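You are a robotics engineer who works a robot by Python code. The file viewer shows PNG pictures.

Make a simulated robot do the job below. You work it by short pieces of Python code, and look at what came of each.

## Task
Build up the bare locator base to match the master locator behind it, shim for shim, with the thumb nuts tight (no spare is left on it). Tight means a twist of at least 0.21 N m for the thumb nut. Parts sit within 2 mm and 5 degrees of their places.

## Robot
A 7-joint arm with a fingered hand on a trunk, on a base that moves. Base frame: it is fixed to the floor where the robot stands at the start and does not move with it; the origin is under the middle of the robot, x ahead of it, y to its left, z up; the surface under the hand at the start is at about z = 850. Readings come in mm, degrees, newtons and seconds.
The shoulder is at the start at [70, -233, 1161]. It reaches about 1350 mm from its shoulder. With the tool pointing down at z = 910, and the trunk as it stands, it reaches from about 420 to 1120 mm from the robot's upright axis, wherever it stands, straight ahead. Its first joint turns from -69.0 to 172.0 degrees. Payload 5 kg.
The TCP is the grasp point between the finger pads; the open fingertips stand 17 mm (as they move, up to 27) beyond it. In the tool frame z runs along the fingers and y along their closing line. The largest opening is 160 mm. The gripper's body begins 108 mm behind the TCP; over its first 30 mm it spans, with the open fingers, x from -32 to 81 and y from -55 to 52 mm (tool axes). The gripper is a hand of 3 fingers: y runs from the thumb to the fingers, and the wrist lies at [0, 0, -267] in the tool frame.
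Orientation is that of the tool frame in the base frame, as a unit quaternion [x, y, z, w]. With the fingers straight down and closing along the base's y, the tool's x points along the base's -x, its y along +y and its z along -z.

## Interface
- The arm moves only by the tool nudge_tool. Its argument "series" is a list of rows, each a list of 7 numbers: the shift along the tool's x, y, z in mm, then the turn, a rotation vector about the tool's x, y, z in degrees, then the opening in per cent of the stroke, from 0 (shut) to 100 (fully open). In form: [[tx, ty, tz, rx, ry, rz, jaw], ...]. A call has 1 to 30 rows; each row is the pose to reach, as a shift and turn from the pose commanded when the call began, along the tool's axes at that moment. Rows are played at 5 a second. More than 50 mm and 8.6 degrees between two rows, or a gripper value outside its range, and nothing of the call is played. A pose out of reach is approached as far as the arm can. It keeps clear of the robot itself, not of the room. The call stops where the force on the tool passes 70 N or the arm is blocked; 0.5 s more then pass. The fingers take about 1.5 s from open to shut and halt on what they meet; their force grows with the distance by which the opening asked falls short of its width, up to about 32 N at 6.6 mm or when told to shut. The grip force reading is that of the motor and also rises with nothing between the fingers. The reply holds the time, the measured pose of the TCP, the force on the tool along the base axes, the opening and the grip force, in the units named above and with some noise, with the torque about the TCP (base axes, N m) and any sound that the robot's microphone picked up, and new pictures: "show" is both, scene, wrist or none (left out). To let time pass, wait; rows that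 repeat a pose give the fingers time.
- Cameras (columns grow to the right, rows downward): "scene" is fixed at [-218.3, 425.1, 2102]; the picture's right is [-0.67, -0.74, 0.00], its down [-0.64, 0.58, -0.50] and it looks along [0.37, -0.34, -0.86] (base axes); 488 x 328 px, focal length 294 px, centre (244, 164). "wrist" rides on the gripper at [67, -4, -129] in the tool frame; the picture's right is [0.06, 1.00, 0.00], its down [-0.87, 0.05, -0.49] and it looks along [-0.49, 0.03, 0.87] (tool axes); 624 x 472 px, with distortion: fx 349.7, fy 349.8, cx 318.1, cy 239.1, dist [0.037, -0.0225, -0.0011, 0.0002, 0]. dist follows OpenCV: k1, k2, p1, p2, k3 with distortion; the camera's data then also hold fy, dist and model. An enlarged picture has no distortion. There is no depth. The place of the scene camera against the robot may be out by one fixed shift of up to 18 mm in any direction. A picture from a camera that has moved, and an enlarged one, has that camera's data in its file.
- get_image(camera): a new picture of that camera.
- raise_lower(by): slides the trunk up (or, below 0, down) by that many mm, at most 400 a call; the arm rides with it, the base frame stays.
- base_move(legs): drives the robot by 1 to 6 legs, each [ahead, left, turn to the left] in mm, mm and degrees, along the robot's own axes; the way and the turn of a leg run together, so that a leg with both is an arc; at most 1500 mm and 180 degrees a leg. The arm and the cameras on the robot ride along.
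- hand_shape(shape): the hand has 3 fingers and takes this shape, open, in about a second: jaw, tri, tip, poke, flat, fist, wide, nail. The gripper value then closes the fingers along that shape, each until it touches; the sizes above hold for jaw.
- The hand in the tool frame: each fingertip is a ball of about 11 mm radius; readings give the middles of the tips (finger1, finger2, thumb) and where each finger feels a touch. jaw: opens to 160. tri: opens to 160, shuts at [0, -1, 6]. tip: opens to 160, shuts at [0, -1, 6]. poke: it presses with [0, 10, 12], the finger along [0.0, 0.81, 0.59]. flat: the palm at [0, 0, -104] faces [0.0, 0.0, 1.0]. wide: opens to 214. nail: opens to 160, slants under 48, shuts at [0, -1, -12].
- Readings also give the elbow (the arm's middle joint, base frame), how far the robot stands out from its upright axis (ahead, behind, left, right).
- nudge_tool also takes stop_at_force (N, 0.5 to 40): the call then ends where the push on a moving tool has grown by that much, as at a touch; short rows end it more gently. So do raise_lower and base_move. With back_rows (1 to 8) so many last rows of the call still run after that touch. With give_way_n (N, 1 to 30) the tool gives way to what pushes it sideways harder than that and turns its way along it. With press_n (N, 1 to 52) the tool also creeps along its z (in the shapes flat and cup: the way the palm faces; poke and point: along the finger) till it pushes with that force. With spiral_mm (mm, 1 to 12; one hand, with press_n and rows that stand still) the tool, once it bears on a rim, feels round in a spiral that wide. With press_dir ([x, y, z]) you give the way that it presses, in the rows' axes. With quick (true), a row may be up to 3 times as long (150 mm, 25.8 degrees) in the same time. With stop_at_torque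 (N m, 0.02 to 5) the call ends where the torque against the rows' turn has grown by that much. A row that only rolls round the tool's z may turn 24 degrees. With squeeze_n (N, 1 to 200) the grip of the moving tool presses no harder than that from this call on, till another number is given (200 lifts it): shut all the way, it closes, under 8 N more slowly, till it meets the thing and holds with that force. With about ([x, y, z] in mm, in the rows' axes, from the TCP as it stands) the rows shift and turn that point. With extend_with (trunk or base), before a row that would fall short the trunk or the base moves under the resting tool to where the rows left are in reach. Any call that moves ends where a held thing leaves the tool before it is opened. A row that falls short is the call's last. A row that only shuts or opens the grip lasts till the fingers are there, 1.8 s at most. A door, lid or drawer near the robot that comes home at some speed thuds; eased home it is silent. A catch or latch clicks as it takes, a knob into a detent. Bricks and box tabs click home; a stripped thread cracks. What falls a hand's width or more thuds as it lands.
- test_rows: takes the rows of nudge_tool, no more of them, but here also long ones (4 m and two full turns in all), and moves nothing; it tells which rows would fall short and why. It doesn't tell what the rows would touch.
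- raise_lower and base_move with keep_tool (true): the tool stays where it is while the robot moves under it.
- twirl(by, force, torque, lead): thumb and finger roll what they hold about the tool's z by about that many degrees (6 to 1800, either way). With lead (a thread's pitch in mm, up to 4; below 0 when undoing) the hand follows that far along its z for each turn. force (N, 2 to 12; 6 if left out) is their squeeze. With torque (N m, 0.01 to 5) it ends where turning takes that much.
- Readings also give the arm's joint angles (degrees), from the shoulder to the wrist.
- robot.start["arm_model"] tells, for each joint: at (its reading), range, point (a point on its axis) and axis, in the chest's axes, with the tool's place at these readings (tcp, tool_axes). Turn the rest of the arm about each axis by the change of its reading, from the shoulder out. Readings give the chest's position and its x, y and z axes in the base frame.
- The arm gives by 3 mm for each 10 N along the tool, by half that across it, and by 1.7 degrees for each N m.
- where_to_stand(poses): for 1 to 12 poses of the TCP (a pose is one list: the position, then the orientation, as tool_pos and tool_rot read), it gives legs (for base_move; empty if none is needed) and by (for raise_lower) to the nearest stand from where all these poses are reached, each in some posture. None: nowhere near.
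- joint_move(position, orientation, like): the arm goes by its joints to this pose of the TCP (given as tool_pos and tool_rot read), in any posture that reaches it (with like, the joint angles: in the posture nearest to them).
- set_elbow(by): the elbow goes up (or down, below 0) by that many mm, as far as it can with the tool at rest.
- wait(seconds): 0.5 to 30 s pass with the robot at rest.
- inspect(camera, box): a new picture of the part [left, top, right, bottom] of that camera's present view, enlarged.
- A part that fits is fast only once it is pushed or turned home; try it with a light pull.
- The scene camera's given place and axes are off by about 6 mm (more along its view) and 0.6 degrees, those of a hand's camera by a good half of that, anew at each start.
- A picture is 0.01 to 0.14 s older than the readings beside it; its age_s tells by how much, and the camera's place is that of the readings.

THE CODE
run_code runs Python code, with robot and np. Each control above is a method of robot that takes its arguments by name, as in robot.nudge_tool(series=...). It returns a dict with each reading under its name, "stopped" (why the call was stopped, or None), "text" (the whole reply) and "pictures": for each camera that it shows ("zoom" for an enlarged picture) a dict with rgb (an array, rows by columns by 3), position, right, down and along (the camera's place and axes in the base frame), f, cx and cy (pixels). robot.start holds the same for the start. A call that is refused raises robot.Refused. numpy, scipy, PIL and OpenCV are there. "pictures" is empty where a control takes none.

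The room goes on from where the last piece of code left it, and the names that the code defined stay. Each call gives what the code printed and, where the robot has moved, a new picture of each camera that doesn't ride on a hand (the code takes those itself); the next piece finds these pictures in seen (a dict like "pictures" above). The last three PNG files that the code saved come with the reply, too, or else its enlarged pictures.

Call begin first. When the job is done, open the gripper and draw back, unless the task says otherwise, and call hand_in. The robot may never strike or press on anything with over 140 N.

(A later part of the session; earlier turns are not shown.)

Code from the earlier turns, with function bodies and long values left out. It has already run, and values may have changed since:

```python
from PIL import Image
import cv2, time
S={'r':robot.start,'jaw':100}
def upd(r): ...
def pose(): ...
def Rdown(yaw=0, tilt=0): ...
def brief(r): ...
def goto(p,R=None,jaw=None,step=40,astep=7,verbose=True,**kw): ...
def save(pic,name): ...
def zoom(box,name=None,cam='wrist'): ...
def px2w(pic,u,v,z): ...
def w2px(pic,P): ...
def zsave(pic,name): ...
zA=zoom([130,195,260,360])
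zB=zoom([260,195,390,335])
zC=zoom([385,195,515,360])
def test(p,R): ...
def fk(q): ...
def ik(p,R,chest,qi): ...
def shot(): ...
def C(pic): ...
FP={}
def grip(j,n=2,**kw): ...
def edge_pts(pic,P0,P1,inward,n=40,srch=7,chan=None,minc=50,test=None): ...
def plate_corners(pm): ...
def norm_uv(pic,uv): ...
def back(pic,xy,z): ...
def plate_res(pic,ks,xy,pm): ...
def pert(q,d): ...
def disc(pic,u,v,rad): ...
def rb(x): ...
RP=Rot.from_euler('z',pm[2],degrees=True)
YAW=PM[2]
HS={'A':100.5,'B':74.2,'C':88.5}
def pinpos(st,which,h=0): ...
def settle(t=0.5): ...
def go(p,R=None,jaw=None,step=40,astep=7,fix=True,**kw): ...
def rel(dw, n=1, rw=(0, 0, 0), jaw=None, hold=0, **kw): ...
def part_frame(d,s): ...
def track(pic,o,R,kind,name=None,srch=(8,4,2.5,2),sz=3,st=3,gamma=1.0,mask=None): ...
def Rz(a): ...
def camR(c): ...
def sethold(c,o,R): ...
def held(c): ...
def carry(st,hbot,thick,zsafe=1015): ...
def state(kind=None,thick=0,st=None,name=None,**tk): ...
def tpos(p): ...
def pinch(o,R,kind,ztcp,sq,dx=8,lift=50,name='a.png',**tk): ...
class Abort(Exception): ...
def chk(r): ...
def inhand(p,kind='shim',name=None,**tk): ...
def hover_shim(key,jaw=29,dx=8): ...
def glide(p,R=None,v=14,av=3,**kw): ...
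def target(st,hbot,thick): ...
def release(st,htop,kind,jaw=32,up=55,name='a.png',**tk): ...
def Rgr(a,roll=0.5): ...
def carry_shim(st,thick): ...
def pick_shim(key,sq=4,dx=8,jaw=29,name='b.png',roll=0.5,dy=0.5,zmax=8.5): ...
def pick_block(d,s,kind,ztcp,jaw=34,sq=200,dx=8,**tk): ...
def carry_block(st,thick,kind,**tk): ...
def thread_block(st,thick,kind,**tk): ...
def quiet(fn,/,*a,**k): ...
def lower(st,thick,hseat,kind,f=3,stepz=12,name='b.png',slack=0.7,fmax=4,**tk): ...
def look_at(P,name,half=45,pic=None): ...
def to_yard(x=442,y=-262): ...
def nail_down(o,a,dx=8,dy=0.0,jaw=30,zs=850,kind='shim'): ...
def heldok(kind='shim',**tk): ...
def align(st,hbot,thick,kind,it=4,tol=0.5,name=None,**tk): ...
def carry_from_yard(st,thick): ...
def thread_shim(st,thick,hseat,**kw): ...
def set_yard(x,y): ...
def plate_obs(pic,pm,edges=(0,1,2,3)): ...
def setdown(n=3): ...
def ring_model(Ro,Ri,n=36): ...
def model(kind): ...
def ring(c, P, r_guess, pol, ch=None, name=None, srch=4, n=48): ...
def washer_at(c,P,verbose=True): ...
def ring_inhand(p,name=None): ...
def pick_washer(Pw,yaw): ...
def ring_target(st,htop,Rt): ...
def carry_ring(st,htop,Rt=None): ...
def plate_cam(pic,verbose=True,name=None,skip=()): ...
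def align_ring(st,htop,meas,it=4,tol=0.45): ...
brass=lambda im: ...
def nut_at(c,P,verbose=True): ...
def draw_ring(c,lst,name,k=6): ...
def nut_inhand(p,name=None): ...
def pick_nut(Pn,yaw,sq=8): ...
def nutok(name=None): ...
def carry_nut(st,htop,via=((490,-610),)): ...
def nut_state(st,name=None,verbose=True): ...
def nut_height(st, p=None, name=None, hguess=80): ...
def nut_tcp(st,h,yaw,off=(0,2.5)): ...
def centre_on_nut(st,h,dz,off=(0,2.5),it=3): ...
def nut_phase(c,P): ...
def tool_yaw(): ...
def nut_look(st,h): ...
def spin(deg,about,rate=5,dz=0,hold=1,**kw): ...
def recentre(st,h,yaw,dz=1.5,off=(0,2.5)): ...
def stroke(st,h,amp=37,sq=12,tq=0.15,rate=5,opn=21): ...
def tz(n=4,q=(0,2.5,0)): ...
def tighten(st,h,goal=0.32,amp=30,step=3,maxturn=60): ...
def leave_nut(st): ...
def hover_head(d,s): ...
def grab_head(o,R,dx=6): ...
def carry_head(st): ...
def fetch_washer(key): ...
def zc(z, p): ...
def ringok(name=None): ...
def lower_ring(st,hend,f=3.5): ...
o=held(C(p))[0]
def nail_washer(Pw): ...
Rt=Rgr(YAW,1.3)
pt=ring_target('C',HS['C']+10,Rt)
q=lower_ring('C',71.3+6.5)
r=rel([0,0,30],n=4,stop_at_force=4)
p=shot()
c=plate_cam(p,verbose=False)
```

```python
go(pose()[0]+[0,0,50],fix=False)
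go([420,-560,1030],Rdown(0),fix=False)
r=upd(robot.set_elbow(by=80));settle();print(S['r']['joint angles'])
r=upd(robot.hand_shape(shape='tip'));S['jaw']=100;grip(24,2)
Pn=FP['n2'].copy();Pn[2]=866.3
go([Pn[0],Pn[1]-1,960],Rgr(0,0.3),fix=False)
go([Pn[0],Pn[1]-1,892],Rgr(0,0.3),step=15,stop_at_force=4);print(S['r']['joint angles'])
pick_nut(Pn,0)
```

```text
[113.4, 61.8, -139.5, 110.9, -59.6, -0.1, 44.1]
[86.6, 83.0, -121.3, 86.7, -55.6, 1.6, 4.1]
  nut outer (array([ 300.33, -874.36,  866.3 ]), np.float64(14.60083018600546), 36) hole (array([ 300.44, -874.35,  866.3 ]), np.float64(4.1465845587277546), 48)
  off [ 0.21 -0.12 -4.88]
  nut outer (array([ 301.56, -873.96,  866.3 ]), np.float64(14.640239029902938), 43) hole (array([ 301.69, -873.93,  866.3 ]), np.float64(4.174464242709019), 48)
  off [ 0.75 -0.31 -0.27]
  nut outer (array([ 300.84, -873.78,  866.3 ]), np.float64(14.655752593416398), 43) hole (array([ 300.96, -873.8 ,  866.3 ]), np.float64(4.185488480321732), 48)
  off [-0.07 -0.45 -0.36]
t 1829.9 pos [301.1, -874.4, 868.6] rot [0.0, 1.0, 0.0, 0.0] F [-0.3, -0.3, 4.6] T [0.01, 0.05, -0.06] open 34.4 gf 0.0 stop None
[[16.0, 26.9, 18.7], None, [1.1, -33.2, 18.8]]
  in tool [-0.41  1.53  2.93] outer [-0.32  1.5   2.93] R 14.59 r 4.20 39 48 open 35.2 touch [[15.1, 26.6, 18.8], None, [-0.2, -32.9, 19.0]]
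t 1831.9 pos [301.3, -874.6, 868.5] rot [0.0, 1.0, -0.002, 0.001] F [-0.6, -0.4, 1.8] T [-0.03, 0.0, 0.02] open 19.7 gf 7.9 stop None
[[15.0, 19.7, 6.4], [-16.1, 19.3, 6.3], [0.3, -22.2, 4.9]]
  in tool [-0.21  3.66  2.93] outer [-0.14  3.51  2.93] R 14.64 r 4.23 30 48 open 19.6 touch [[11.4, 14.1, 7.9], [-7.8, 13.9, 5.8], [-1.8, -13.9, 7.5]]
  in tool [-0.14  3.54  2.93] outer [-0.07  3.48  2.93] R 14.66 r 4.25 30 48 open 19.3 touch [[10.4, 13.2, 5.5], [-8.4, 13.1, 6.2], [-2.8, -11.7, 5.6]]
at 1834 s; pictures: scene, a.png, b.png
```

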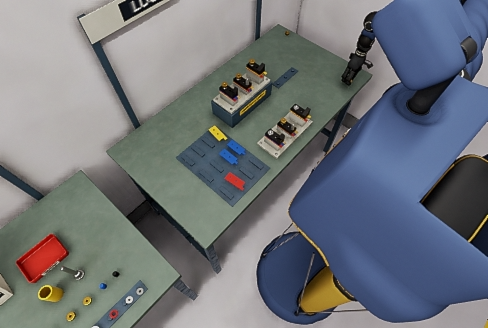

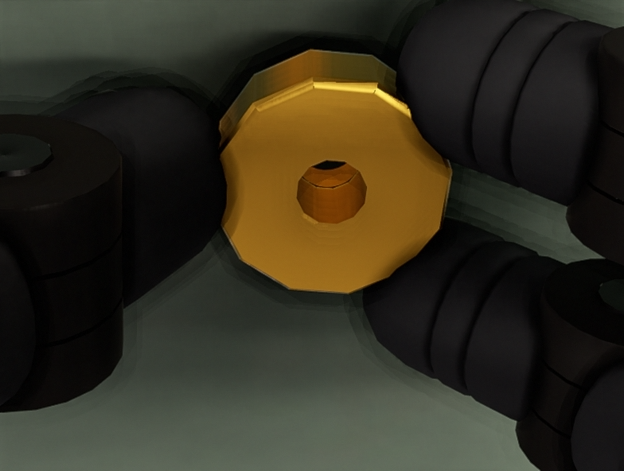

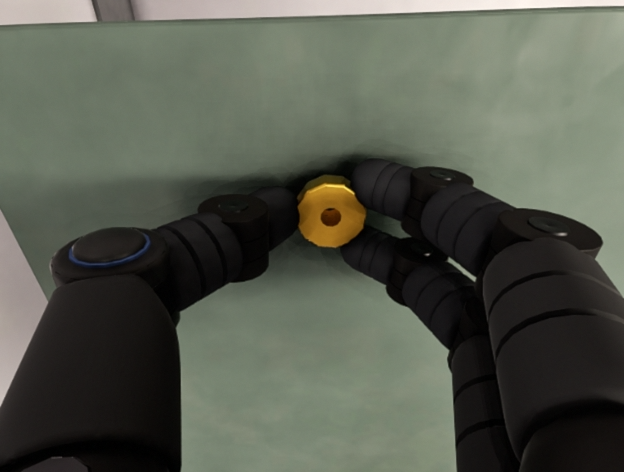

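```python
def start_nut(st):
    p=align_ring(st,HS[st]+16.3+2,nut_inhand)
    r=rel([0,0,-7],n=10,stop_at_force=2.5);brief(r);chk(r)
    q,p=nut_state(st)
    if HS[st]+16.3-q[2]<3: raise Abort('not on the stud')
    r=rel(RP.apply([-0.6*q[0],-0.6*q[1],0]),n=1)
    r=upd(robot.nudge_tool(series=[[0,0,0,0,0,0,0]]*7,press_n=3));brief(r)
    q,p=nut_state(st,'a.png');return nut_height(st,p,hguess=q[2])
quiet(carry_nut,'C',HS['C']+16.3+6,via=((420,-700),))
h=quiet(start_nut,'C');print(S['r']['joint angles'])
```

```text
in tool [-0.1   3.53  2.93] outer [-0.04  3.29  2.93] R 14.63 r 4.21 27 48 open 19.1 touch [[9.5, 12.8, 6.2], [-7.8, 13.9, 5.5], [-1.8, -12.1, 5.2]]
  in tool [-0.25  3.43  2.93] outer [-0.17  3.41  2.93] R 14.53 r 4.17 31 48 open 19.1 touch [[11.0, 12.6, 6.2], [-8.5, 14.3, 6.0], [-1.7, -12.3, 5.0]]
  in tool [-0.32  3.55  2.93] outer [-0.22  3.6   2.93] R 14.48 r 4.16 31 48 open 19.1 touch [[9.5, 12.8, 5.7], [-8.1, 13.6, 6.3], [-1.0, -11.7, 4.7]]
  in tool [-0.36  3.54  2.93] outer [-0.2   3.53  2.93] R 14.51 r 4.13 28 48 open 19.1 touch [[9.0, 13.5, 5.6], [-7.9, 13.6, 5.8], [-0.7, -12.1, 5.0]]
plate: inl [ 0 30 14  0] of 46 corr [ 0.03  0.45 -0.53  0.04 -0.   -0.04] [('Bd', array([-0.2,  0. ])), ('Cd', array([-0.6,  0.1])), ('Bs', array([ 0.5, -0.5]))]
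  err [-0.79 -0.54 -4.95]
  in tool [-0.34  3.53  2.93] outer [-0.17  3.61  2.93] R 14.49 r 4.14 32 48 open 19.1 touch [[10.2, 12.8, 6.0], [-8.0, 14.1, 5.7], [-1.5, -12.5, 5.6]]
plate: inl [ 0 29 11  0] of 41 corr [-0.06  0.34 -1.01  0.05  0.02 -0.04] [('Bd', array([0.1, 0.2])), ('Cd', array([-0.5, -0. ]))]
  err [ 0.32 -0.76  0.62]
  in tool [-0.33  3.54  2.93] outer [-0.17  3.59  2.93] R 14.50 r 4.15 30 48 open 19.1 touch [[9.9, 12.6, 6.2], [-8.0, 14.4, 5.6], [-0.8, -12.0, 5.1]]
plate: inl [ 0 29 10  0] of 43 corr [-0.2   0.25 -0.2   0.06  0.02 -0.06] [('Bd', array([0.1, 0.1])), ('Cd', array([-0.5, -0. ]))]
  err [-0.12 -0.29  0.07]
t 1864.7 pos [319.9, -242.4, 967.3] rot [-0.043, 0.999, 0.003, 0.0] F [1.3, 0.7, -0.3] T [0.02, -0.04, 0.0] open 19.0 gf 7.9 stop None
  in tool [-0.32  3.67  2.93] outer [-0.17  3.69  2.93] R 14.56 r 4.17 28 48 open 19.0 touch [[10.5, 12.7, 6.1], [-7.5, 13.8, 5.5], [-1.4, -11.9, 4.9]]
  nut top at [ 0.39 -0.35 99.47] bottom below tip 5.3 F [1.2, 1.1, -1.2] T [-0.01, -0.03, -0.02]
t 1867.1 pos [320.5, -243.7, 963.3] rot [-0.043, 0.999, 0.003, 0.0] F [0.9, -1.4, 2.1] T [0.0, 0.01, -0.02] open 19.0 gf 7.8 stop None
  in tool [-0.61  3.78  2.93] outer [-0.52  3.8   2.93] R 14.57 r 4.21 31 48 open 19.0 touch [[9.8, 13.2, 6.2], [-8.3, 13.5, 6.2], [-0.5, -11.4, 5.0]]
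  nut top at [ 0.95  0.15 94.91] bottom below tip 9.9 F [1.7, -0.1, 2.3] T [0.02, -0.02, -0.01]
  nut top h 96.81  R 14.36 r 4.15 lateral [-0.    0.02] tool z 98.79822398240367
[83.5, 41.5, -112.2, 124.8, -70.3, -19.0, 75.7]
at 1868 s; pictures: scene, a.png
```

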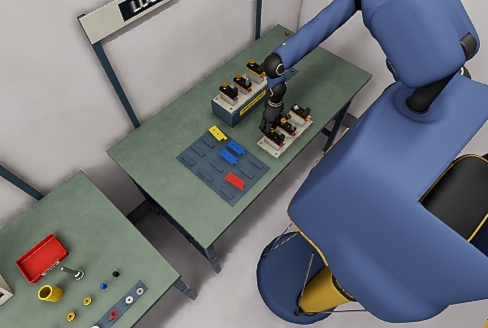

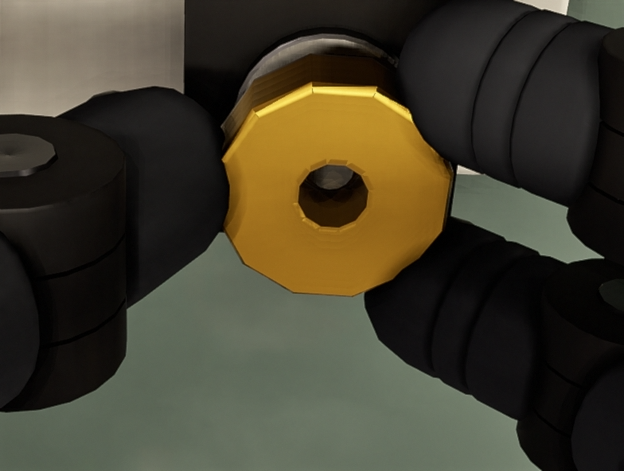

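```python
p,q,ph=nut_look('C',h)
r=spin(37,q,rate=4,press_n=2.5);brief(r)
def run_nut(st,h,n,hmin):
    for i in range(n):
        t,stp=stroke(st,h);h=max(hmin,h-1.25*t/360)
        if S['r']['joint angles'][4]<-76:
            grip(21,2);upd(robot.set_elbow(by=70));settle()
        if stp or S['r']['wrist_torque'][2]>0.12: print('seated?',stp);return h,True
    return h,False
h,done=run_nut('C',h,6,91.3)
print('expected',h);h=nut_height('C',name='a.png',hguess=h)
```

```text
t 1870.5 pos [317.8, -242.3, 962.2] rot [0.275, 0.961, 0.004, -0.003] F [2.0, -0.8, 4.2] T [-0.01, -0.01, 0.04] open 19.3 gf 7.9 stop None
turn 74  slip(mod30) -1.8  amp 0.07/0.06  Tz 0.04 -> -0.01, -0.01  F [3.4, -3.3, -0.1] nut [-0.56  3.23] q5 -70.2 
turn 74  slip(mod30) 7.4  amp 0.07/0.05  Tz 0.00 -> 0.03, 0.04  F [2.0, -0.9, 0.2] nut [-0.94  3.34] q5 -70.4 
turn 74  slip(mod30) 2.3  amp 0.05/0.05  Tz 0.07 -> -0.01, 0.03  F [1.2, -3.3, 1.9] nut [-0.5   2.98] q5 -70.4 
turn 74  slip(mod30) -1.1  amp 0.08/0.07  Tz 0.03 -> 0.00, 0.01  F [3.6, -3.5, 0.9] nut [0.62 2.8 ] q5 -70.3 
turn 74  slip(mod30) 2.9  amp 0.05/0.06  Tz -0.03 -> 0.03, 0.00  F [2.3, -2.6, 0.2] nut [-0.4   3.27] q5 -70.8 
turn 74  slip(mod30) -0.8  amp 0.09/0.06  Tz 0.03 -> 0.02, 0.02  F [2.5, -2.1, 1.1] nut [-0.26  2.73] q5 -70.7 
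expected 95.26939186792349
  nut top h 95.24  R 14.29 r 4.06 lateral [-0.27 -0.48] tool z 95.34809295232321
at 1946 s; pictures: scene, a.png
```

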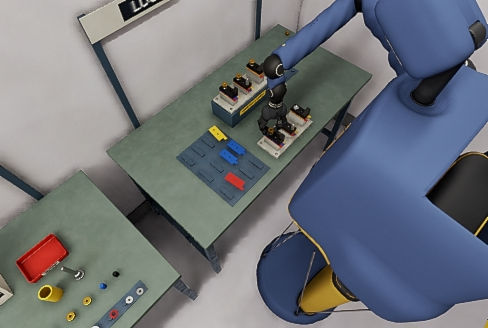

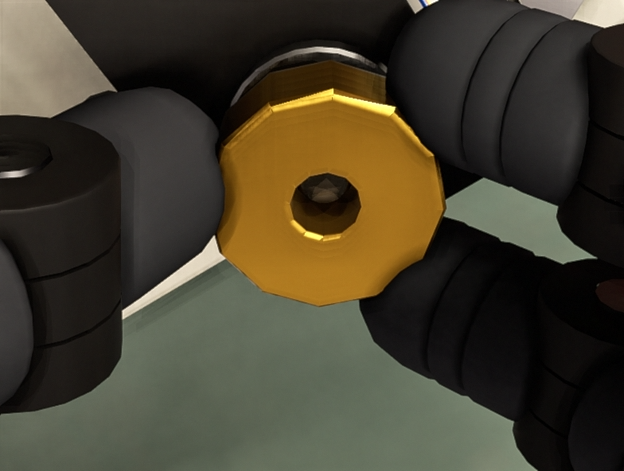

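```python
h,done=run_nut('C',h,19,91.3)
print('expected',h,done);hh=nut_height('C',name='a.png',hguess=h)
```

```text
turn 74  slip(mod30) 9.3  amp 0.09/0.07  Tz -0.01 -> 0.03, 0.01  F [1.8, -0.4, 0.3] nut [-0.7   2.09] q5 -70.5 
turn 74  slip(mod30) 1.1  amp 0.05/0.05  Tz 0.02 -> 0.04, 0.02  F [0.2, -4.0, -0.1] nut [-0.11  2.31] q5 -70.7 
turn 74  slip(mod30) 3.1  amp 0.08/0.06  Tz 0.01 -> 0.04, 0.04  F [2.8, -2.4, -0.4] nut [-0.35  2.97] q5 -70.9 
turn 74  slip(mod30) 1.3  amp 0.05/0.07  Tz -0.04 -> 0.05, -0.02  F [4.2, -3.4, -0.3] nut [-0.97  3.09] q5 -71.3 
turn 74  slip(mod30) -1.0  amp 0.09/0.05  Tz 0.06 -> 0.05, 0.04  F [2.1, -4.1, 0.1] nut [-1.12  3.32] q5 -71.5 
turn 74  slip(mod30) 8.0  amp 0.07/0.06  Tz -0.02 -> 0.01, 0.02  F [1.7, -0.6, -0.6] nut [-0.72  2.13] q5 -71.5 
turn 74  slip(mod30) -1.9  amp 0.05/0.06  Tz 0.01 -> 0.01, 0.02  F [1.7, 1.4, -0.1] nut [-0.63  2.54] q5 -71.4 
turn 74  slip(mod30) 3.7  amp 0.06/0.05  Tz -0.01 -> 0.00, 0.03  F [2.2, -4.0, -0.6] nut [-1.61  2.53] q5 -72.3 
turn 74  slip(mod30) 2.7  amp 0.06/0.07  Tz 0.00 -> 0.03, 0.01  F [2.8, -4.9, 0.8] nut [-0.37  2.81] q5 -72.3 
turn 74  slip(mod30) -1.7  amp 0.08/0.07  Tz 0.03 -> 0.05, 0.03  F [1.7, -0.7, 0.4] nut [-0.37  1.81] q5 -72.2 
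turn 74  slip(mod30) 6.9  amp 0.08/0.07  Tz -0.04 -> 0.03, 0.01  F [1.3, -2.8, -0.6] nut [-0.12  2.41] q5 -72.3 
turn 74  slip(mod30) 0.6  amp 0.06/0.06  Tz 0.04 -> 0.07, 0.04  F [3.3, -3.5, -0.6] nut [0.   3.76] q5 -72.0 
turn 74  slip(mod30) -11.9  amp 0.07/0.06  Tz -0.01 -> 0.12, 0.10  F [-1.9, 1.4, 0.7] nut [-1.28  3.33] q5 -72.6 
turn 64  slip(mod30) 6.1  amp 0.08/0.07  Tz 0.04 -> 0.16, 0.17  F [2.4, -2.1, 0.9] nut [-0.02  2.48] q5 -72.1 STOP
seated? stopped in row 14: the torque grew by the amount asked; the commanded pose is now the measured one
expected 91.67557794280526 True
  nut top h 91.75  R 14.44 r 4.12 lateral [-0.04 -0.12] tool z 91.57272126465352
at 2117 s; pictures: scene, a.png
```

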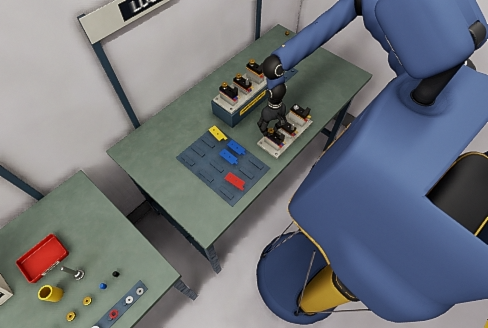

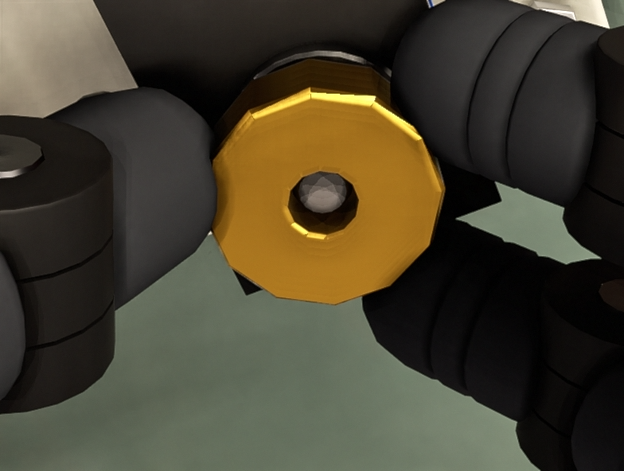

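```python
def tighten(st,h,goal=0.33,amp=38,step=6,maxturn=76):
    grip(21,2);t0,_=tz(8);print('zero',round(t0,3))
    back=tool_yaw()-(YAW+amp)
    if abs(back)>3: r=spin(back,(0,2.5),rate=8,stop_at_force=4);chk(r)
    recentre(st,h,YAW+amp,dz=1.5)
    r=grip(0,n=3,squeeze_n=200);p,q,ph0=nut_look(st,h);y0=tool_yaw();t,F=tz(3,q);print('gripped',round(t-t0,3),F,S['r']['gripper_force'],q)
    while y0-tool_yaw()<maxturn-2:
        r=spin(step if t-t0<goal-0.04 else step/2,q,rate=2,hold=0)
        if 'sound' in r['text']: print([l for l in r['text'].split('\n') if 'sound' in l])
        t,F=tz(4,q);p,q,ph=nut_look(st,h)
        print('  hand %.1f nut(mod30) %.1f  twist %.3f'%(y0-tool_yaw(),(ph0[0]-ph[0]+5)%30-5,t-t0),F)
        if t-t0>=goal: break
    t,F=tz(8,q);print('held twist %.3f'%(t-t0));return t-t0
tw=tighten('C',91.6)
```

```text
zero -0.007
gripped -0.013 [ 2.01 -1.91  0.1 ] 31.7 [0.18 3.56 0.96]
  hand 6.0 nut(mod30) 4.3  twist 0.227 [ 2.98 -1.61  0.03]
  hand 12.0 nut(mod30) 10.8  twist 0.243 [ 2.75 -0.3  -0.11]
  hand 17.4 nut(mod30) 14.5  twist 0.239 [ 2.04 -1.53  0.13]
  hand 24.1 nut(mod30) 21.0  twist 0.250 [ 2.73 -1.89 -0.16]
  hand 29.7 nut(mod30) -3.4  twist 0.272 [ 1.69 -1.94  0.05]
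  hand 35.6 nut(mod30) 1.8  twist 0.284 [ 1.94 -2.7  -0.08]
  hand 41.9 nut(mod30) 8.5  twist 0.311 [ 5.2  -4.49 -0.06]
  hand 44.7 nut(mod30) 11.7  twist 0.321 [ 5.7  -4.45 -0.08]
  hand 47.8 nut(mod30) 14.1  twist 0.309 [ 3.49 -2.61 -0.45]
  hand 50.6 nut(mod30) 17.8  twist 0.332 [ 5.17 -4.62  0.17]
held twist 0.319
at 2171 s; pictures: scene
```

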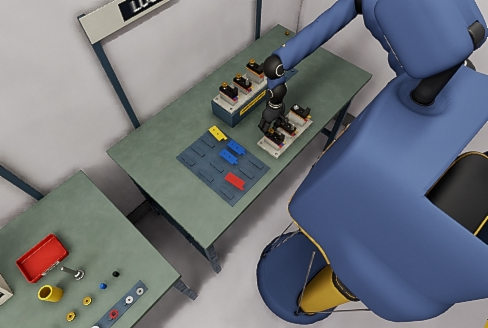

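```python
leave_nut('C')
go([430,-560,1050],Rdown(-10),fix=False,jaw=25)
r=upd(robot.set_elbow(by=70));settle()
go([620,-780,990],Rdown(-25,-10),fix=False);print(S['r']['joint angles'])
pa=shot();save(pa,'b.png');print(w2px(C(pa),[880,-900,866]))
save(zoom([140,0,488,250],cam='scene'),'c.png')
qd=[float(x) for x in Rdown(-30).as_quat()]
print(robot.where_to_stand(poses=[[885,-900,868]+qd,[885,-900,950]+qd])['text'])
```

```text
nut top h 91.48  R 14.58 r 4.25 lateral [ 0.   -0.06] tool z 153.64506212745994
[92.3, 58.9, -120.0, 70.4, -55.9, 3.5, 38.9]
[[309.07 351.36]]
legs: [[375.0, -225.0, 0.0]]
by: 0.0
at 2188 s; pictures: scene, a.png, b.png, c.png
```

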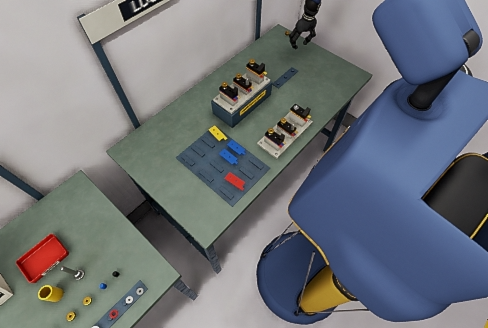

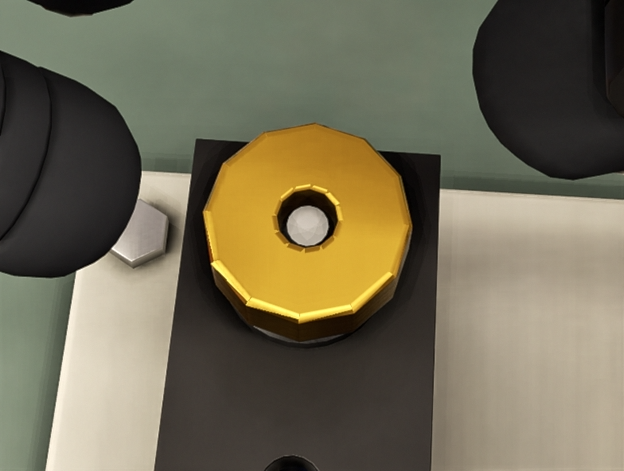

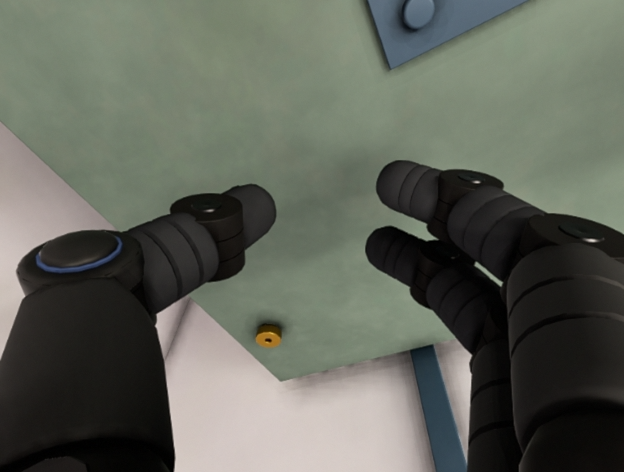

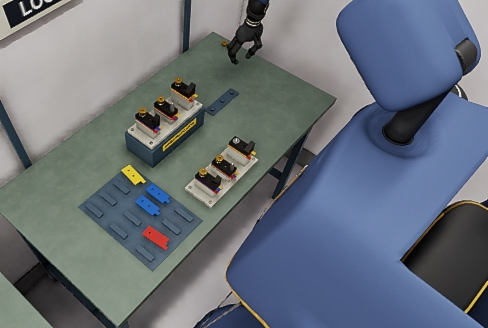

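```python
Pn=px2w(C(pa),268.5,340,866.3);print(Pn,'corner',px2w(C(pa),281,380,850),'post',px2w(C(pa),421,347,850))
for ch in [[-30,-250,1500],[-30,-250,1400],[-30,-300,1400],[-60,-330,1400],[-60,-330,1450]]:
    for z in (868,960):
        q,e,m=ik(np.array([Pn[0],Pn[1],z]),Rdown(-25).as_matrix(),np.array(ch,float),np.array(S['r']['joint angles']));print(ch,z,q.round(0),round(e,1),round(m),(fk(q)[2]+ch).round(0))
print(S['r']['text'])
```

```text
[ 841.99 -935.49  866.3 ] corner [ 954.27 -974.22  850.  ] post [ 941.09 -774.27  850.  ]
[-30, -250, 1500] 868 [  77.   43. -109.   40.  -64.   15.   26.] 0.0 20 [ 458. -836. 1395.]
[-30, -250, 1500] 960 [  87.   47. -115.   49.  -67.   16.   31.] 0.0 17 [ 442. -867. 1466.]
[-30, -250, 1400] 868 [  88.   48. -116.   50.  -67.   16.   31.] 0.0 17 [ 441. -868. 1371.]
[-30, -250, 1400] 960 [  98.   49. -122.   55.  -71.   19.   33.] 0.0 13 [ 430. -879. 1436.]
[-30, -300, 1400] 868 [  89.   48. -115.   57.  -67.   14.   37.] 0.0 17 [ 440. -920. 1379.]
[-30, -300, 1400] 960 [  99.   49. -122.   62.  -70.   17.   39.] 0.0 14 [ 429. -929. 1444.]
[-60, -330, 1400] 868 [  88.   44. -116.   53.  -67.   15.   38.] 0.0 17 [ 438. -919. 1375.]
[-60, -330, 1400] 960 [  98.   45. -122.   58.  -70.   19.   40.] 0.0 14 [ 428. -930. 1442.]
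[-60, -330, 1450] 868 [  83.   42. -113.   49.  -66.   14.   36.] 0.0 18 [ 444. -907. 1387.]
[-60, -330, 1450] 960 [  93.   44. -119.   56.  -68.   17.   39.] 0.0 16 [ 433. -926. 1456.]
clock: 2187.9
tool_pos: [618.7, -781.4, 989.6]
tool_rot: [0.215, 0.973, -0.02, 0.084]
wrist_force: [-0.7, -0.4, 0.2]
mean force: [0.11, -0.04, 0.1]
wrist_torque: [0.03, 0.0, 0.01]
opening: 40.6
gripper_force: 0.1
shape: tip
fingertips: [[15.2, 30.6, 6.5], [-15.2, 29.8, 5.9], [-0.3, -32.0, 4.3]]
joint angles: [92.3, 58.9, -120.0, 70.4, -55.9, 3.5, 38.9]
elbow: [169.6, -757.6, 1529.9]
trunk travel left (down, up): [-927.0, 13.0]
robot x, y, heading: [-216.6, -59.7, -0.3]
stands out: [888.0, 280.0, 280.0, 797.0]
chest position: [-208.8, -68.1, 1536.2]
chest axes: [[1.0, -0.005, -0.0044], [0.005, 1.0, 0.0061], [0.0044, -0.0061, 1.0]]
at 2188 s; pictures: none, as the robot has not moved
```

```python
sc=robot.get_image(camera='scene')['pictures']['scene']
print('wall foot',px2w(sc,487,228,0),px2w(sc,400,165,0))
go([480,-640,1040],Rdown(-15),fix=False)
r=upd(robot.base_move(legs=[[175,-180,0]]));brief(r);print(r['robot x, y, heading'],r['elbow'],r['stands out'])
r=upd(robot.raise_lower(by=-80,keep_tool=True));brief(r);settle();print(S['r']['joint angles'],S['r']['chest position'])
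test([Pn[0],Pn[1],868],Rdown(-25))
```

```text
wall foot [ -918.9  -1348.98     0.  ] [ -190.43 -1342.19     0.  ]
t 2192.6 pos [652.5, -818.9, 1036.9] rot [0.131, 0.991, 0.001, 0.001] F [0.1, 0.6, -0.3] T [-0.01, 0.01, 0.01] open 40.6 gf 0.0 stop None
[-45.1, -237.3, 0.1] [282.1, -972.4, 1550.3] [762.0, 280.0, 280.0, 833.0]
t 2194.4 pos [652.1, -819.1, 1037.7] rot [0.132, 0.991, 0.0, 0.002] F [-0.7, -0.8, 0.4] T [-0.02, 0.05, -0.02] open 40.6 gf 0.0 stop None
[102.8, 67.7, -114.3, 98.8, -76.8, 2.4, 45.4] [-39.8, -247.7, 1459.9]
[np.float64(841.9885453975021), np.float64(-935.4915563172584), 868] -> every row is in reach
at 2195 s; pictures: scene
```

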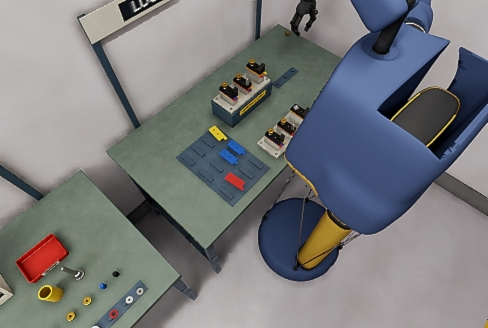

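```python
go([Pn[0]-10,Pn[1]+3,960],Rgr(-25,0.3),fix=False,jaw=24,step=25)
p=shot();c=C(p);m=brass(c['rgb'].astype(float))>110;ys,xs=np.nonzero(m);P0=px2w(c,xs.mean(),ys.mean(),866.3);print(P0,m.sum());save(p,'c.png')
a_,b_=nut_at(c,P0);Pn=b_[0]
go([Pn[0],Pn[1],893],Rgr(-25,0.3),step=12,stop_at_force=4);print(S['r']['joint angles'])
pick_nut(Pn,-25)
```

```text
[ 840.91 -934.34  866.3 ] 1280
  nut outer (array([ 841.53, -934.66,  866.3 ]), np.float64(14.668679243015163), 46) hole (array([ 841.68, -934.72,  866.3 ]), np.float64(3.9488799700260016), 48)
[86.3, 45.8, -116.2, 47.1, -65.9, 16.9, 30.3]
  nut outer (array([ 841.56, -934.74,  866.3 ]), np.float64(14.611898650138292), 41) hole (array([ 841.71, -934.72,  866.3 ]), np.float64(4.11646872792431), 48)
  off [-0.21 -0.52 -6.29]
  nut outer (array([ 842.03, -933.8 ,  866.3 ]), np.float64(14.568091408859274), 39) hole (array([ 842.1 , -933.77,  866.3 ]), np.float64(4.129491386634833), 48)
  off [-0.13  0.07  0.18]
t 2209.5 pos [841.9, -935.7, 868.7] rot [0.218, 0.976, 0.001, 0.0] F [-0.1, -0.5, 1.9] T [-0.07, 0.03, 0.01] open 35.1 gf 0.1 stop None
[None, None, [0.3, -32.9, 19.0]]
  in tool [0.55 0.5  3.58] outer [0.6  0.51 3.58] R 14.57 r 4.16 39 48 open 35.0 touch None
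t 2212.0 pos [840.1, -935.7, 869.3] rot [0.218, 0.976, 0.002, 0.0] F [0.5, -0.3, 0.6] T [0.0, -0.03, 0.02] open 19.4 gf 5.6 stop None
[[14.8, 22.0, 5.6], [-15.1, 18.0, 5.9], [0.1, -20.5, 5.2]]
  in tool [0.43 3.26 3.59] outer [0.43 3.   3.59] R 14.66 r 4.19 28 48 open 20.5 touch [[9.4, 14.7, 5.9], [-10.4, 11.6, 6.4], [0.8, -12.4, 5.1]]
  in tool [0.47 3.29 3.59] outer [0.4  3.08 3.59] R 14.59 r 4.19 25 48 open 20.4 touch [[8.9, 15.1, 6.2], [-10.3, 11.5, 6.6], [1.3, -12.1, 5.0]]
at 2214 s; pictures: scene, c.png, a.png, b.png
```

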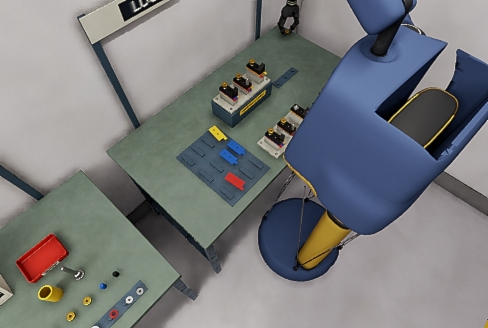

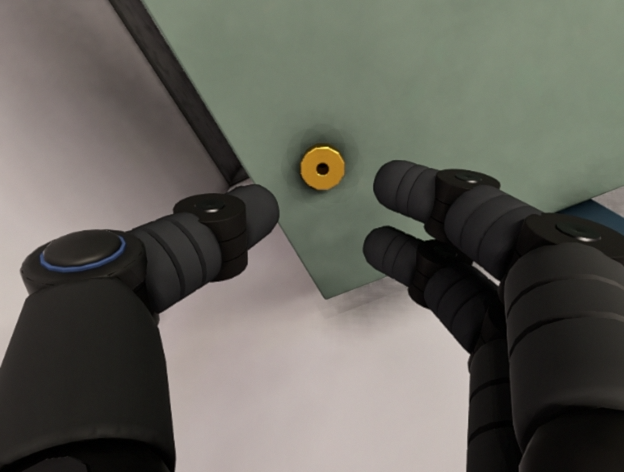

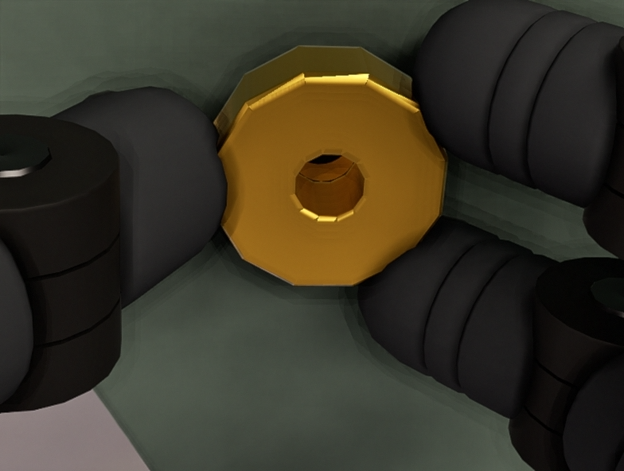

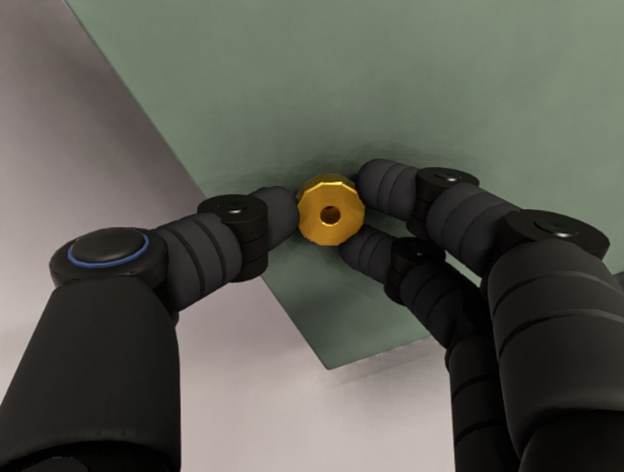

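```python
glide([830,-915,895],v=8)
glide([640,-800,925],Rgr(0,0.3),v=14);nutok()
r=upd(robot.base_move(legs=[[-172,177,0]]));chk(r);brief(r);print(r['robot x, y, heading']);settle()
r=upd(robot.raise_lower(by=1490-S['r']['chest position'][2],keep_tool=True));chk(r);settle();print(S['r']['joint angles'],S['r']['chest position'],S['r']['elbow'])
nutok()
quiet(carry_nut,'A',HS['A']+16.3+8,via=())
p=shot();c=plate_cam(p,skip=('As',));save(p,'a.png');print(S['r']['joint angles'])
```

```text
in tool [0.44 2.74 3.59] outer [0.56 2.57 3.59] R 14.47 r 4.15 28 48 open 18.6 touch [[9.2, 15.1, 6.2], [-9.6, 11.0, 6.7], [0.3, -12.6, 4.5]]
t 2223.6 pos [466.9, -627.8, 922.0] rot [0.003, 1.0, -0.002, -0.003] F [0.1, -0.5, -0.6] T [0.03, -0.01, 0.04] open 18.6 gf 7.9 stop None
[-216.9, -64.6, -0.1]
[89.7, 64.8, -115.1, 96.2, -65.1, -3.4, 30.6] [-211.6, -70.5, 1489.3] [117.7, -791.6, 1474.9]
  in tool [0.41 2.72 3.59] outer [0.51 2.61 3.59] R 14.48 r 4.14 27 48 open 18.6 touch [[9.4, 15.1, 6.0], [-9.7, 10.7, 5.9], [0.9, -11.9, 4.7]]
  in tool [0.4  2.73 3.59] outer [0.49 2.6  3.59] R 14.48 r 4.15 27 48 open 18.6 touch [[8.6, 15.3, 6.1], [-9.5, 10.2, 5.8], [0.9, -12.0, 4.6]]
  in tool [0.37 2.73 3.59] outer [0.43 2.7  3.59] R 14.46 r 4.15 31 48 open 18.6 touch [[8.1, 15.1, 6.2], [-10.6, 11.6, 5.9], [0.8, -11.6, 5.1]]
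  in tool [0.42 2.43 3.59] outer [0.59 2.49 3.59] R 14.42 r 4.16 28 48 open 17.7 touch [[8.7, 14.9, 6.5], [-9.7, 9.2, 6.8], [1.8, -12.5, 5.2]]
plate: inl [ 3  0  6 32] of 46 corr [ 0.56 -0.76 -0.91  0.23 -0.02  0.02] [('Ad', array([ 0.2, -0. ])), ('Bd', array([-0.4,  0. ])), ('Bs', array([-0.3, -0.8]))]
[91.5, 63.9, -111.6, 124.9, -72.7, -10.9, 53.7]
at 2243 s; pictures: scene, a.png
```

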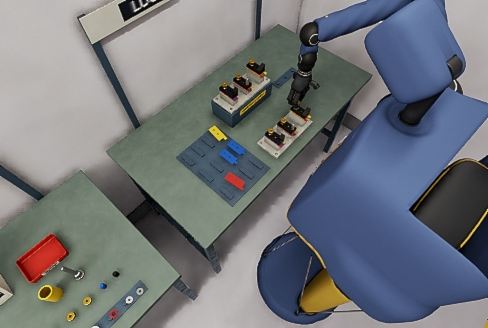

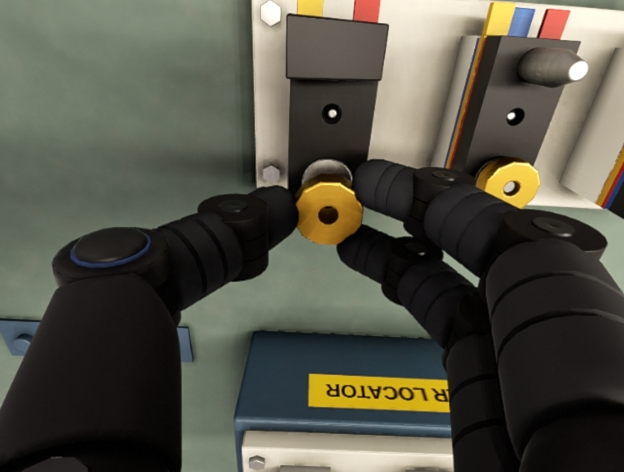

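```python
h=quiet(start_nut,'A');print(h,HS['A']+8.3)
assert abs(h-HS['A']-8.3)<1.5
p,q,ph=nut_look('A',h)
r=spin(37,q,rate=4,press_n=2.5);brief(r)
h,done=run_nut('A',h,6,103.3)
print('expected',h);hh=nut_height('A',name='b.png',hguess=h)
```

```text
in tool [0.39 2.45 3.59] outer [0.62 2.41 3.59] R 14.45 r 4.16 26 48 open 17.7 touch [[8.6, 15.4, 6.0], [-10.1, 9.6, 6.8], [1.1, -12.3, 4.9]]
plate: inl [ 3  0  6 32] of 46 corr [ 0.52 -0.75 -0.93  0.23 -0.02  0.02] [('Ad', array([ 0.2, -0.1])), ('Bd', array([-0.3,  0. ])), ('Bs', array([-0.3, -0.8]))]
  err [-0.3   0.78 -4.29]
  in tool [0.45 2.47 3.59] outer [0.63 2.45 3.59] R 14.43 r 4.20 28 48 open 17.7 touch [[8.4, 15.1, 6.7], [-9.7, 10.1, 6.4], [1.3, -11.6, 4.5]]
plate: inl [ 1  0  7 32] of 42 corr [-0.24 -0.7  -0.85  0.15 -0.02 -0.04] [('Ad', array([ 0.1, -0.2])), ('Bd', array([-0.2, -0. ])), ('Bs', array([-0.2, -0.9]))]
  err [-0.02 -0.45 -0.66]
t 2247.6 pos [336.4, -440.4, 980.1] rot [-0.045, 0.999, 0.002, -0.001] F [-0.5, -0.7, -1.0] T [-0.03, 0.01, 0.0] open 17.6 gf 8.4 stop None
  in tool [0.38 2.33 3.59] outer [0.55 2.35 3.59] R 14.49 r 4.21 29 48 open 17.6 touch [[9.5, 13.8, 6.2], [-10.0, 9.4, 7.0], [0.1, -12.0, 4.8]]
  nut top at [  0.15   0.2  111.29] bottom below tip 5.5 F [1.4, 0.4, -0.9] T [0.0, -0.02, -0.02]
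t 2250.3 pos [337.1, -441.7, 976.0] rot [-0.045, 0.999, 0.002, 0.0] F [2.8, -2.0, 3.3] T [0.0, -0.03, 0.0] open 17.7 gf 7.9 stop None
  in tool [-0.15  1.98  3.59] outer [0.04 2.01 3.59] R 14.57 r 4.19 27 48 open 17.7 touch [[9.1, 13.8, 6.1], [-9.8, 9.8, 4.8], [1.2, -12.9, 4.7]]
  nut top at [  1.05  -0.17 106.59] bottom below tip 10.2 F [2.0, -1.3, 4.3] T [-0.01, 0.0, 0.03]
  nut top h 108.50  R 14.35 r 4.13 lateral [ 0.04 -0.27] tool z 111.23862851298816
108.50043316816607 108.8
t 2253.7 pos [335.7, -440.8, 975.1] rot [0.279, 0.96, 0.002, 0.0] F [3.8, -3.2, 1.8] T [-0.02, -0.03, 0.01] open 17.7 gf 7.5 stop None
turn 74  slip(mod30) 5.9  amp 0.07/0.06  Tz -0.02 -> 0.02, 0.01  F [2.7, -4.1, -0.5] nut [-0.66  3.37] q5 -72.9 
turn 74  slip(mod30) 0.9  amp 0.07/0.07  Tz 0.00 -> 0.01, 0.05  F [3.4, -4.8, 0.3] nut [-0.62  2.84] q5 -73.6 
turn 75  slip(mod30) -1.3  amp 0.08/0.07  Tz 0.02 -> 0.04, 0.00  F [3.8, -2.2, 1.2] nut [-0.44  3.13] q5 -73.8 
turn 74  slip(mod30) 7.3  amp 0.09/0.07  Tz -0.02 -> 0.05, 0.00  F [3.5, -3.4, 0.0] nut [-1.29  2.69] q5 -74.6 
turn 74  slip(mod30) 0.2  amp 0.07/0.06  Tz 0.05 -> 0.01, 0.05  F [3.2, -1.4, 0.5] nut [0.21 2.31] q5 -74.1 
turn 74  slip(mod30) 4.2  amp 0.07/0.07  Tz 0.02 -> 0.01, -0.01  F [3.7, -3.9, 0.4] nut [0.04 2.85] q5 -74.8 
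expected 106.95498965555683
  nut top h 107.28  R 14.42 r 4.13 lateral [-0.05 -0.09] tool z 107.30862075678408
at 2325 s; pictures: scene, a.png, b.png
```

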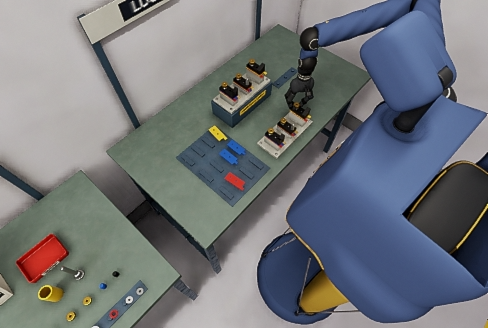

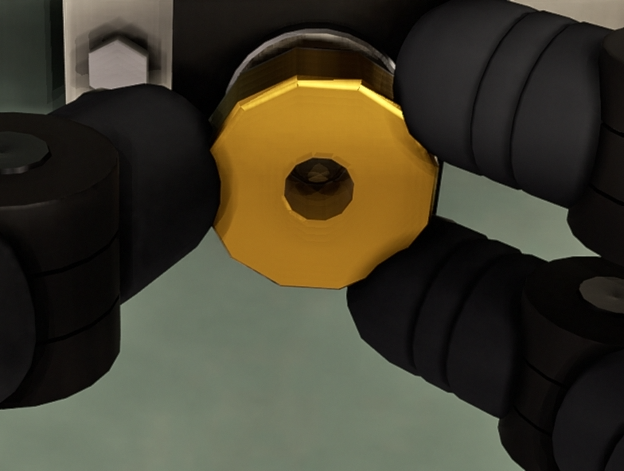

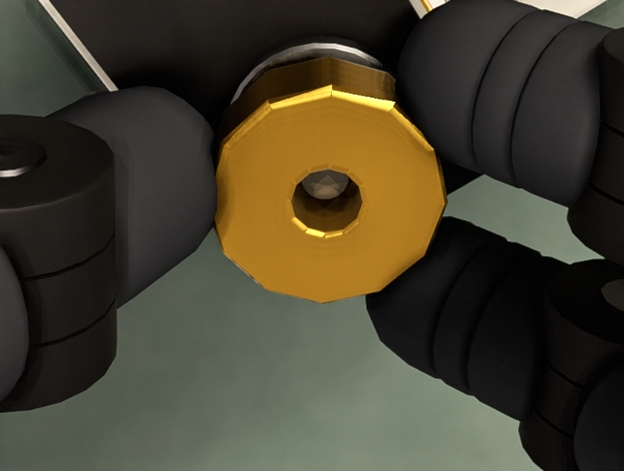

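```python
h,done=run_nut('A',107.1,19,103.3)
print('expected',h,done);hh=nut_height('A',name='a.png',hguess=h)
assert done and hh<104.6
tw=tighten('A',103.5)
```

```text
turn 74  slip(mod30) 1.9  amp 0.07/0.08  Tz -0.01 -> 0.01, 0.05  F [3.3, -2.6, 0.7] nut [-0.37  2.62] q5 -75.4 
turn 74  slip(mod30) -2.9  amp 0.06/0.07  Tz 0.03 -> 0.05, 0.01  F [3.2, -3.2, 0.0] nut [-0.89  2.61] q5 -75.8 
turn 74  slip(mod30) 9.6  amp 0.10/0.08  Tz -0.03 -> 0.01, 0.01  F [2.4, -0.1, 0.1] nut [-0.89  2.06] q5 -76.0 
turn 74  slip(mod30) -0.1  amp 0.05/0.05  Tz 0.01 -> 0.01, 0.04  F [4.1, -5.0, -0.6] nut [-0.57  3.09] q5 -74.6 
turn 74  slip(mod30) 4.2  amp 0.07/0.08  Tz 0.00 -> 0.03, 0.04  F [3.8, -0.8, -0.7] nut [-0.19  2.72] q5 -75.5 
turn 74  slip(mod30) 2.7  amp 0.05/0.06  Tz -0.04 -> -0.02, 0.04  F [3.4, -4.3, 0.6] nut [-0.95  2.82] q5 -74.6 
turn 74  slip(mod30) -1.8  amp 0.08/0.07  Tz 0.04 -> 0.07, 0.01  F [3.7, -3.9, -0.2] nut [-0.39  3.52] q5 -74.8 
turn 74  slip(mod30) 9.7  amp 0.09/0.07  Tz -0.04 -> 0.04, -0.01  F [2.0, -0.9, 0.1] nut [-0.04  2.58] q5 -75.2 
turn 74  slip(mod30) -1.1  amp 0.04/0.05  Tz 0.02 -> 0.03, 0.02  F [3.7, -2.9, 0.3] nut [-0.96  3.56] q5 -75.6 
turn 74  slip(mod30) 3.3  amp 0.06/0.07  Tz 0.02 -> -0.01, 0.01  F [4.0, -1.6, 1.6] nut [-0.26  2.98] q5 -75.9 
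turn 74  slip(mod30) 2.0  amp 0.04/0.05  Tz -0.03 -> 0.05, 0.00  F [3.5, -3.7, -0.1] nut [-0.52  3.05] q5 -76.0 
turn 74  slip(mod30) -1.1  amp 0.07/0.08  Tz 0.02 -> 0.06, 0.05  F [2.6, -2.6, -0.4] nut [0.43 3.47] q5 -74.6 
turn 74  slip(mod30) -14.6  amp 0.10/0.08  Tz -0.08 -> 0.10, 0.14  F [1.7, -0.8, 0.6] nut [-1.83  3.43] q5 -75.5 
seated? None
expected 103.75776264163889 True
  nut top h 103.89  R 14.47 r 4.14 lateral [-0.01 -0.03] tool z 106.25645984646076
zero -0.004
gripped 0.113 [-0.75  0.61  0.11] 32.1 [-0.02  2.93  0.86]
  hand 5.9 nut(mod30) 5.2  twist 0.135 [-0.85 -2.67  0.18]
  hand 11.7 nut(mod30) 11.1  twist 0.137 [-0.3  -4.05  0.22]
  hand 17.8 nut(mod30) 17.3  twist 0.145 [-0.04 -3.93 -0.04]
  hand 23.8 nut(mod30) 23.2  twist 0.172 [ 2.79 -1.25  0.02]
  hand 29.8 nut(mod30) -0.7  twist 0.161 [ 1.77 -2.07  0.03]
  hand 35.6 nut(mod30) 4.4  twist 0.176 [ 2.59 -2.07 -0.05]
  hand 41.6 nut(mod30) 10.6  twist 0.214 [ 0.61 -3.38 -0.01]
  hand 47.8 nut(mod30) 16.5  twist 0.230 [ 2.23 -1.29  0.03]
  hand 53.4 nut(mod30) 22.0  twist 0.235 [ 2.29 -5.78 -0.04]
  hand 59.6 nut(mod30) -2.2  twist 0.257 [ 3.37 -4.26 -0.05]
  hand 65.7 nut(mod30) 2.7  twist 0.277 [ 3.74 -4.44  0.13]
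  hand 71.6 nut(mod30) 8.6  twist 0.278 [ 2.9  -6.03  0.18]
  hand 77.4 nut(mod30) 14.9  twist 0.301 [ 3.06 -6.89  0.06]
held twist 0.289
at 2543 s; pictures: scene, a.png
```

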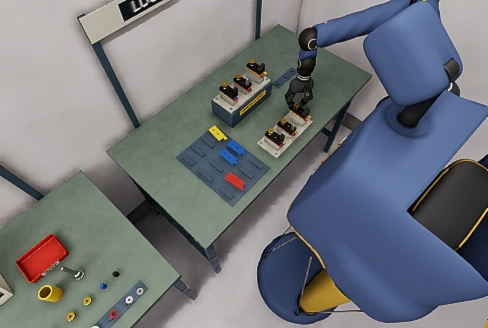

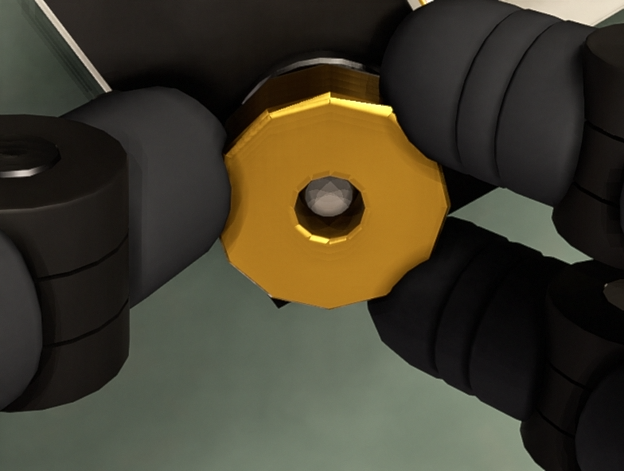

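```python
tw=tighten('A',103.4,goal=0.325,amp=20,maxturn=45)
leave_nut('A')
```

```text
zero 0.001
gripped -0.041 [ 0.84 -1.51 -0.04] 22.5 [0.15 3.57 1.15]
  hand 5.7 nut(mod30) -1.9  twist 0.245 [ 1.72 -1.71 -0.03]
  hand 11.9 nut(mod30) 3.5  twist 0.318 [-0.32 -3.5  -0.17]
  hand 14.5 nut(mod30) 6.6  twist 0.334 [ 1.28 -2.28  0.13]
held twist 0.318
  nut top h 103.40  R 14.64 r 4.23 lateral [ 0.04 -0.37] tool z 164.48593378293901
at 2577 s; pictures: scene, a.png
```

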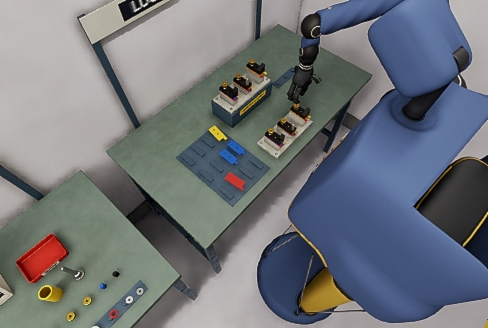

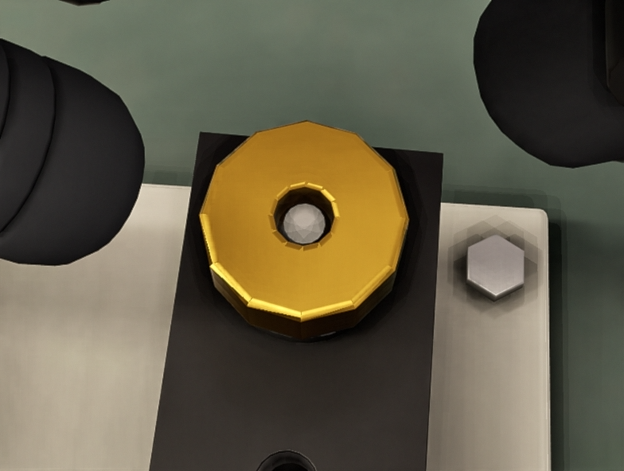

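```python
P,R=nut_tcp('B',77.2,YAW)
go([P[0],P[1],1025],R,fix=False,jaw=21);upd(robot.set_elbow(by=60));settle()
go(P+[0,0,16],R,step=10,stop_at_force=3)
centre_on_nut('B',77.2,14);centre_on_nut('B',77.2,1.5)
tw=tighten('B',77.2,goal=0.27,amp=0,step=3,maxturn=20)
leave_nut('B')
```

```text
centre [ 0.4   1.08 -2.4 ]
  centre [ 0.09 -0.38 -0.74]
  centre [  0.04  -0.35 -13.24]
  centre [ 0.14 -0.24 -0.97]
zero 0.0
gripped 0.078 [ 0.76 -1.81  0.04] 31.9 [0.2  2.63 1.19]
  hand 2.5 nut(mod30) -1.1  twist 0.209 [ 2.42 -0.96  0.14]
  hand 5.2 nut(mod30) -1.9  twist 0.453 [ 2.03 -1.78  0.43]
held twist 0.439
  nut top h 77.40  R 14.64 r 4.26 lateral [ 0.01 -0.13] tool z 139.06793446805955
at 2615 s; pictures: scene, a.png
```

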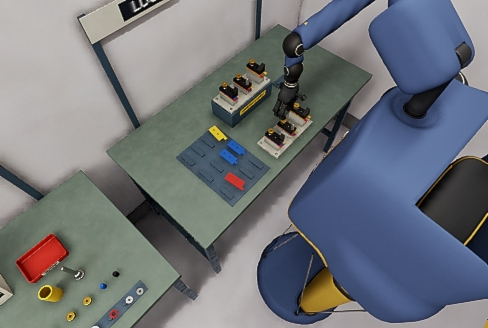

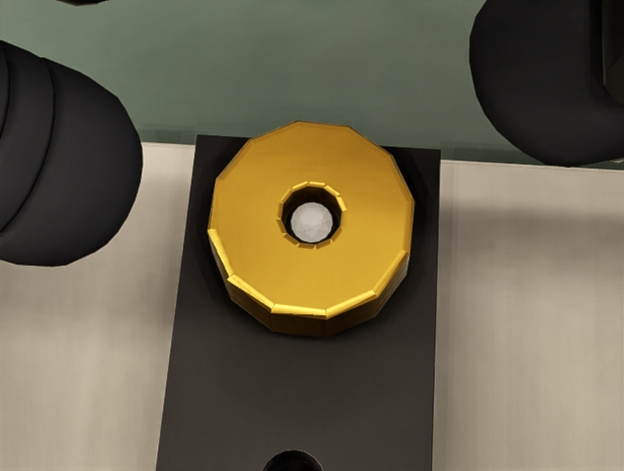

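```python
go([335,-340,1080],Rdown(0),fix=False)
r=upd(robot.hand_shape(shape='jaw'));S['jaw']=100;grip(100,2)
r=upd(robot.base_move(legs=[[-230,0,0]]));chk(r);settle();print(S['r']['tool_pos'])
test([150,-350,950],Rdown(YAW,-33))
go([140,-350,1000],Rdown(YAW,-25),fix=False,step=20)
go([150,-350,955],Rdown(YAW,-33),fix=False,step=15,stop_at_force=4)
p=shot();pf=p;zsave(p,'a.png')
zs=[look_at(pinpos(s,'d',hh_)+RP.apply([-10,0,0]),None,62,p)['rgb'][::-1,::-1] for s,hh_ in (('C',50),('B',45),('A',55))]
ms=[z['rgb'][::-1,::-1] for z in (zC,zB,zA)]
Image.fromarray(np.vstack([np.hstack([cv2.resize(np.ascontiguousarray(i),(520,393)) for i in row]) for row in (ms,zs)])).save('b.png')
```

```text
[105.8, -341.6, 1076.8]
[150, -350, 950] -> every row is in reach
at 2626 s; pictures: scene, a.png, b.png
```

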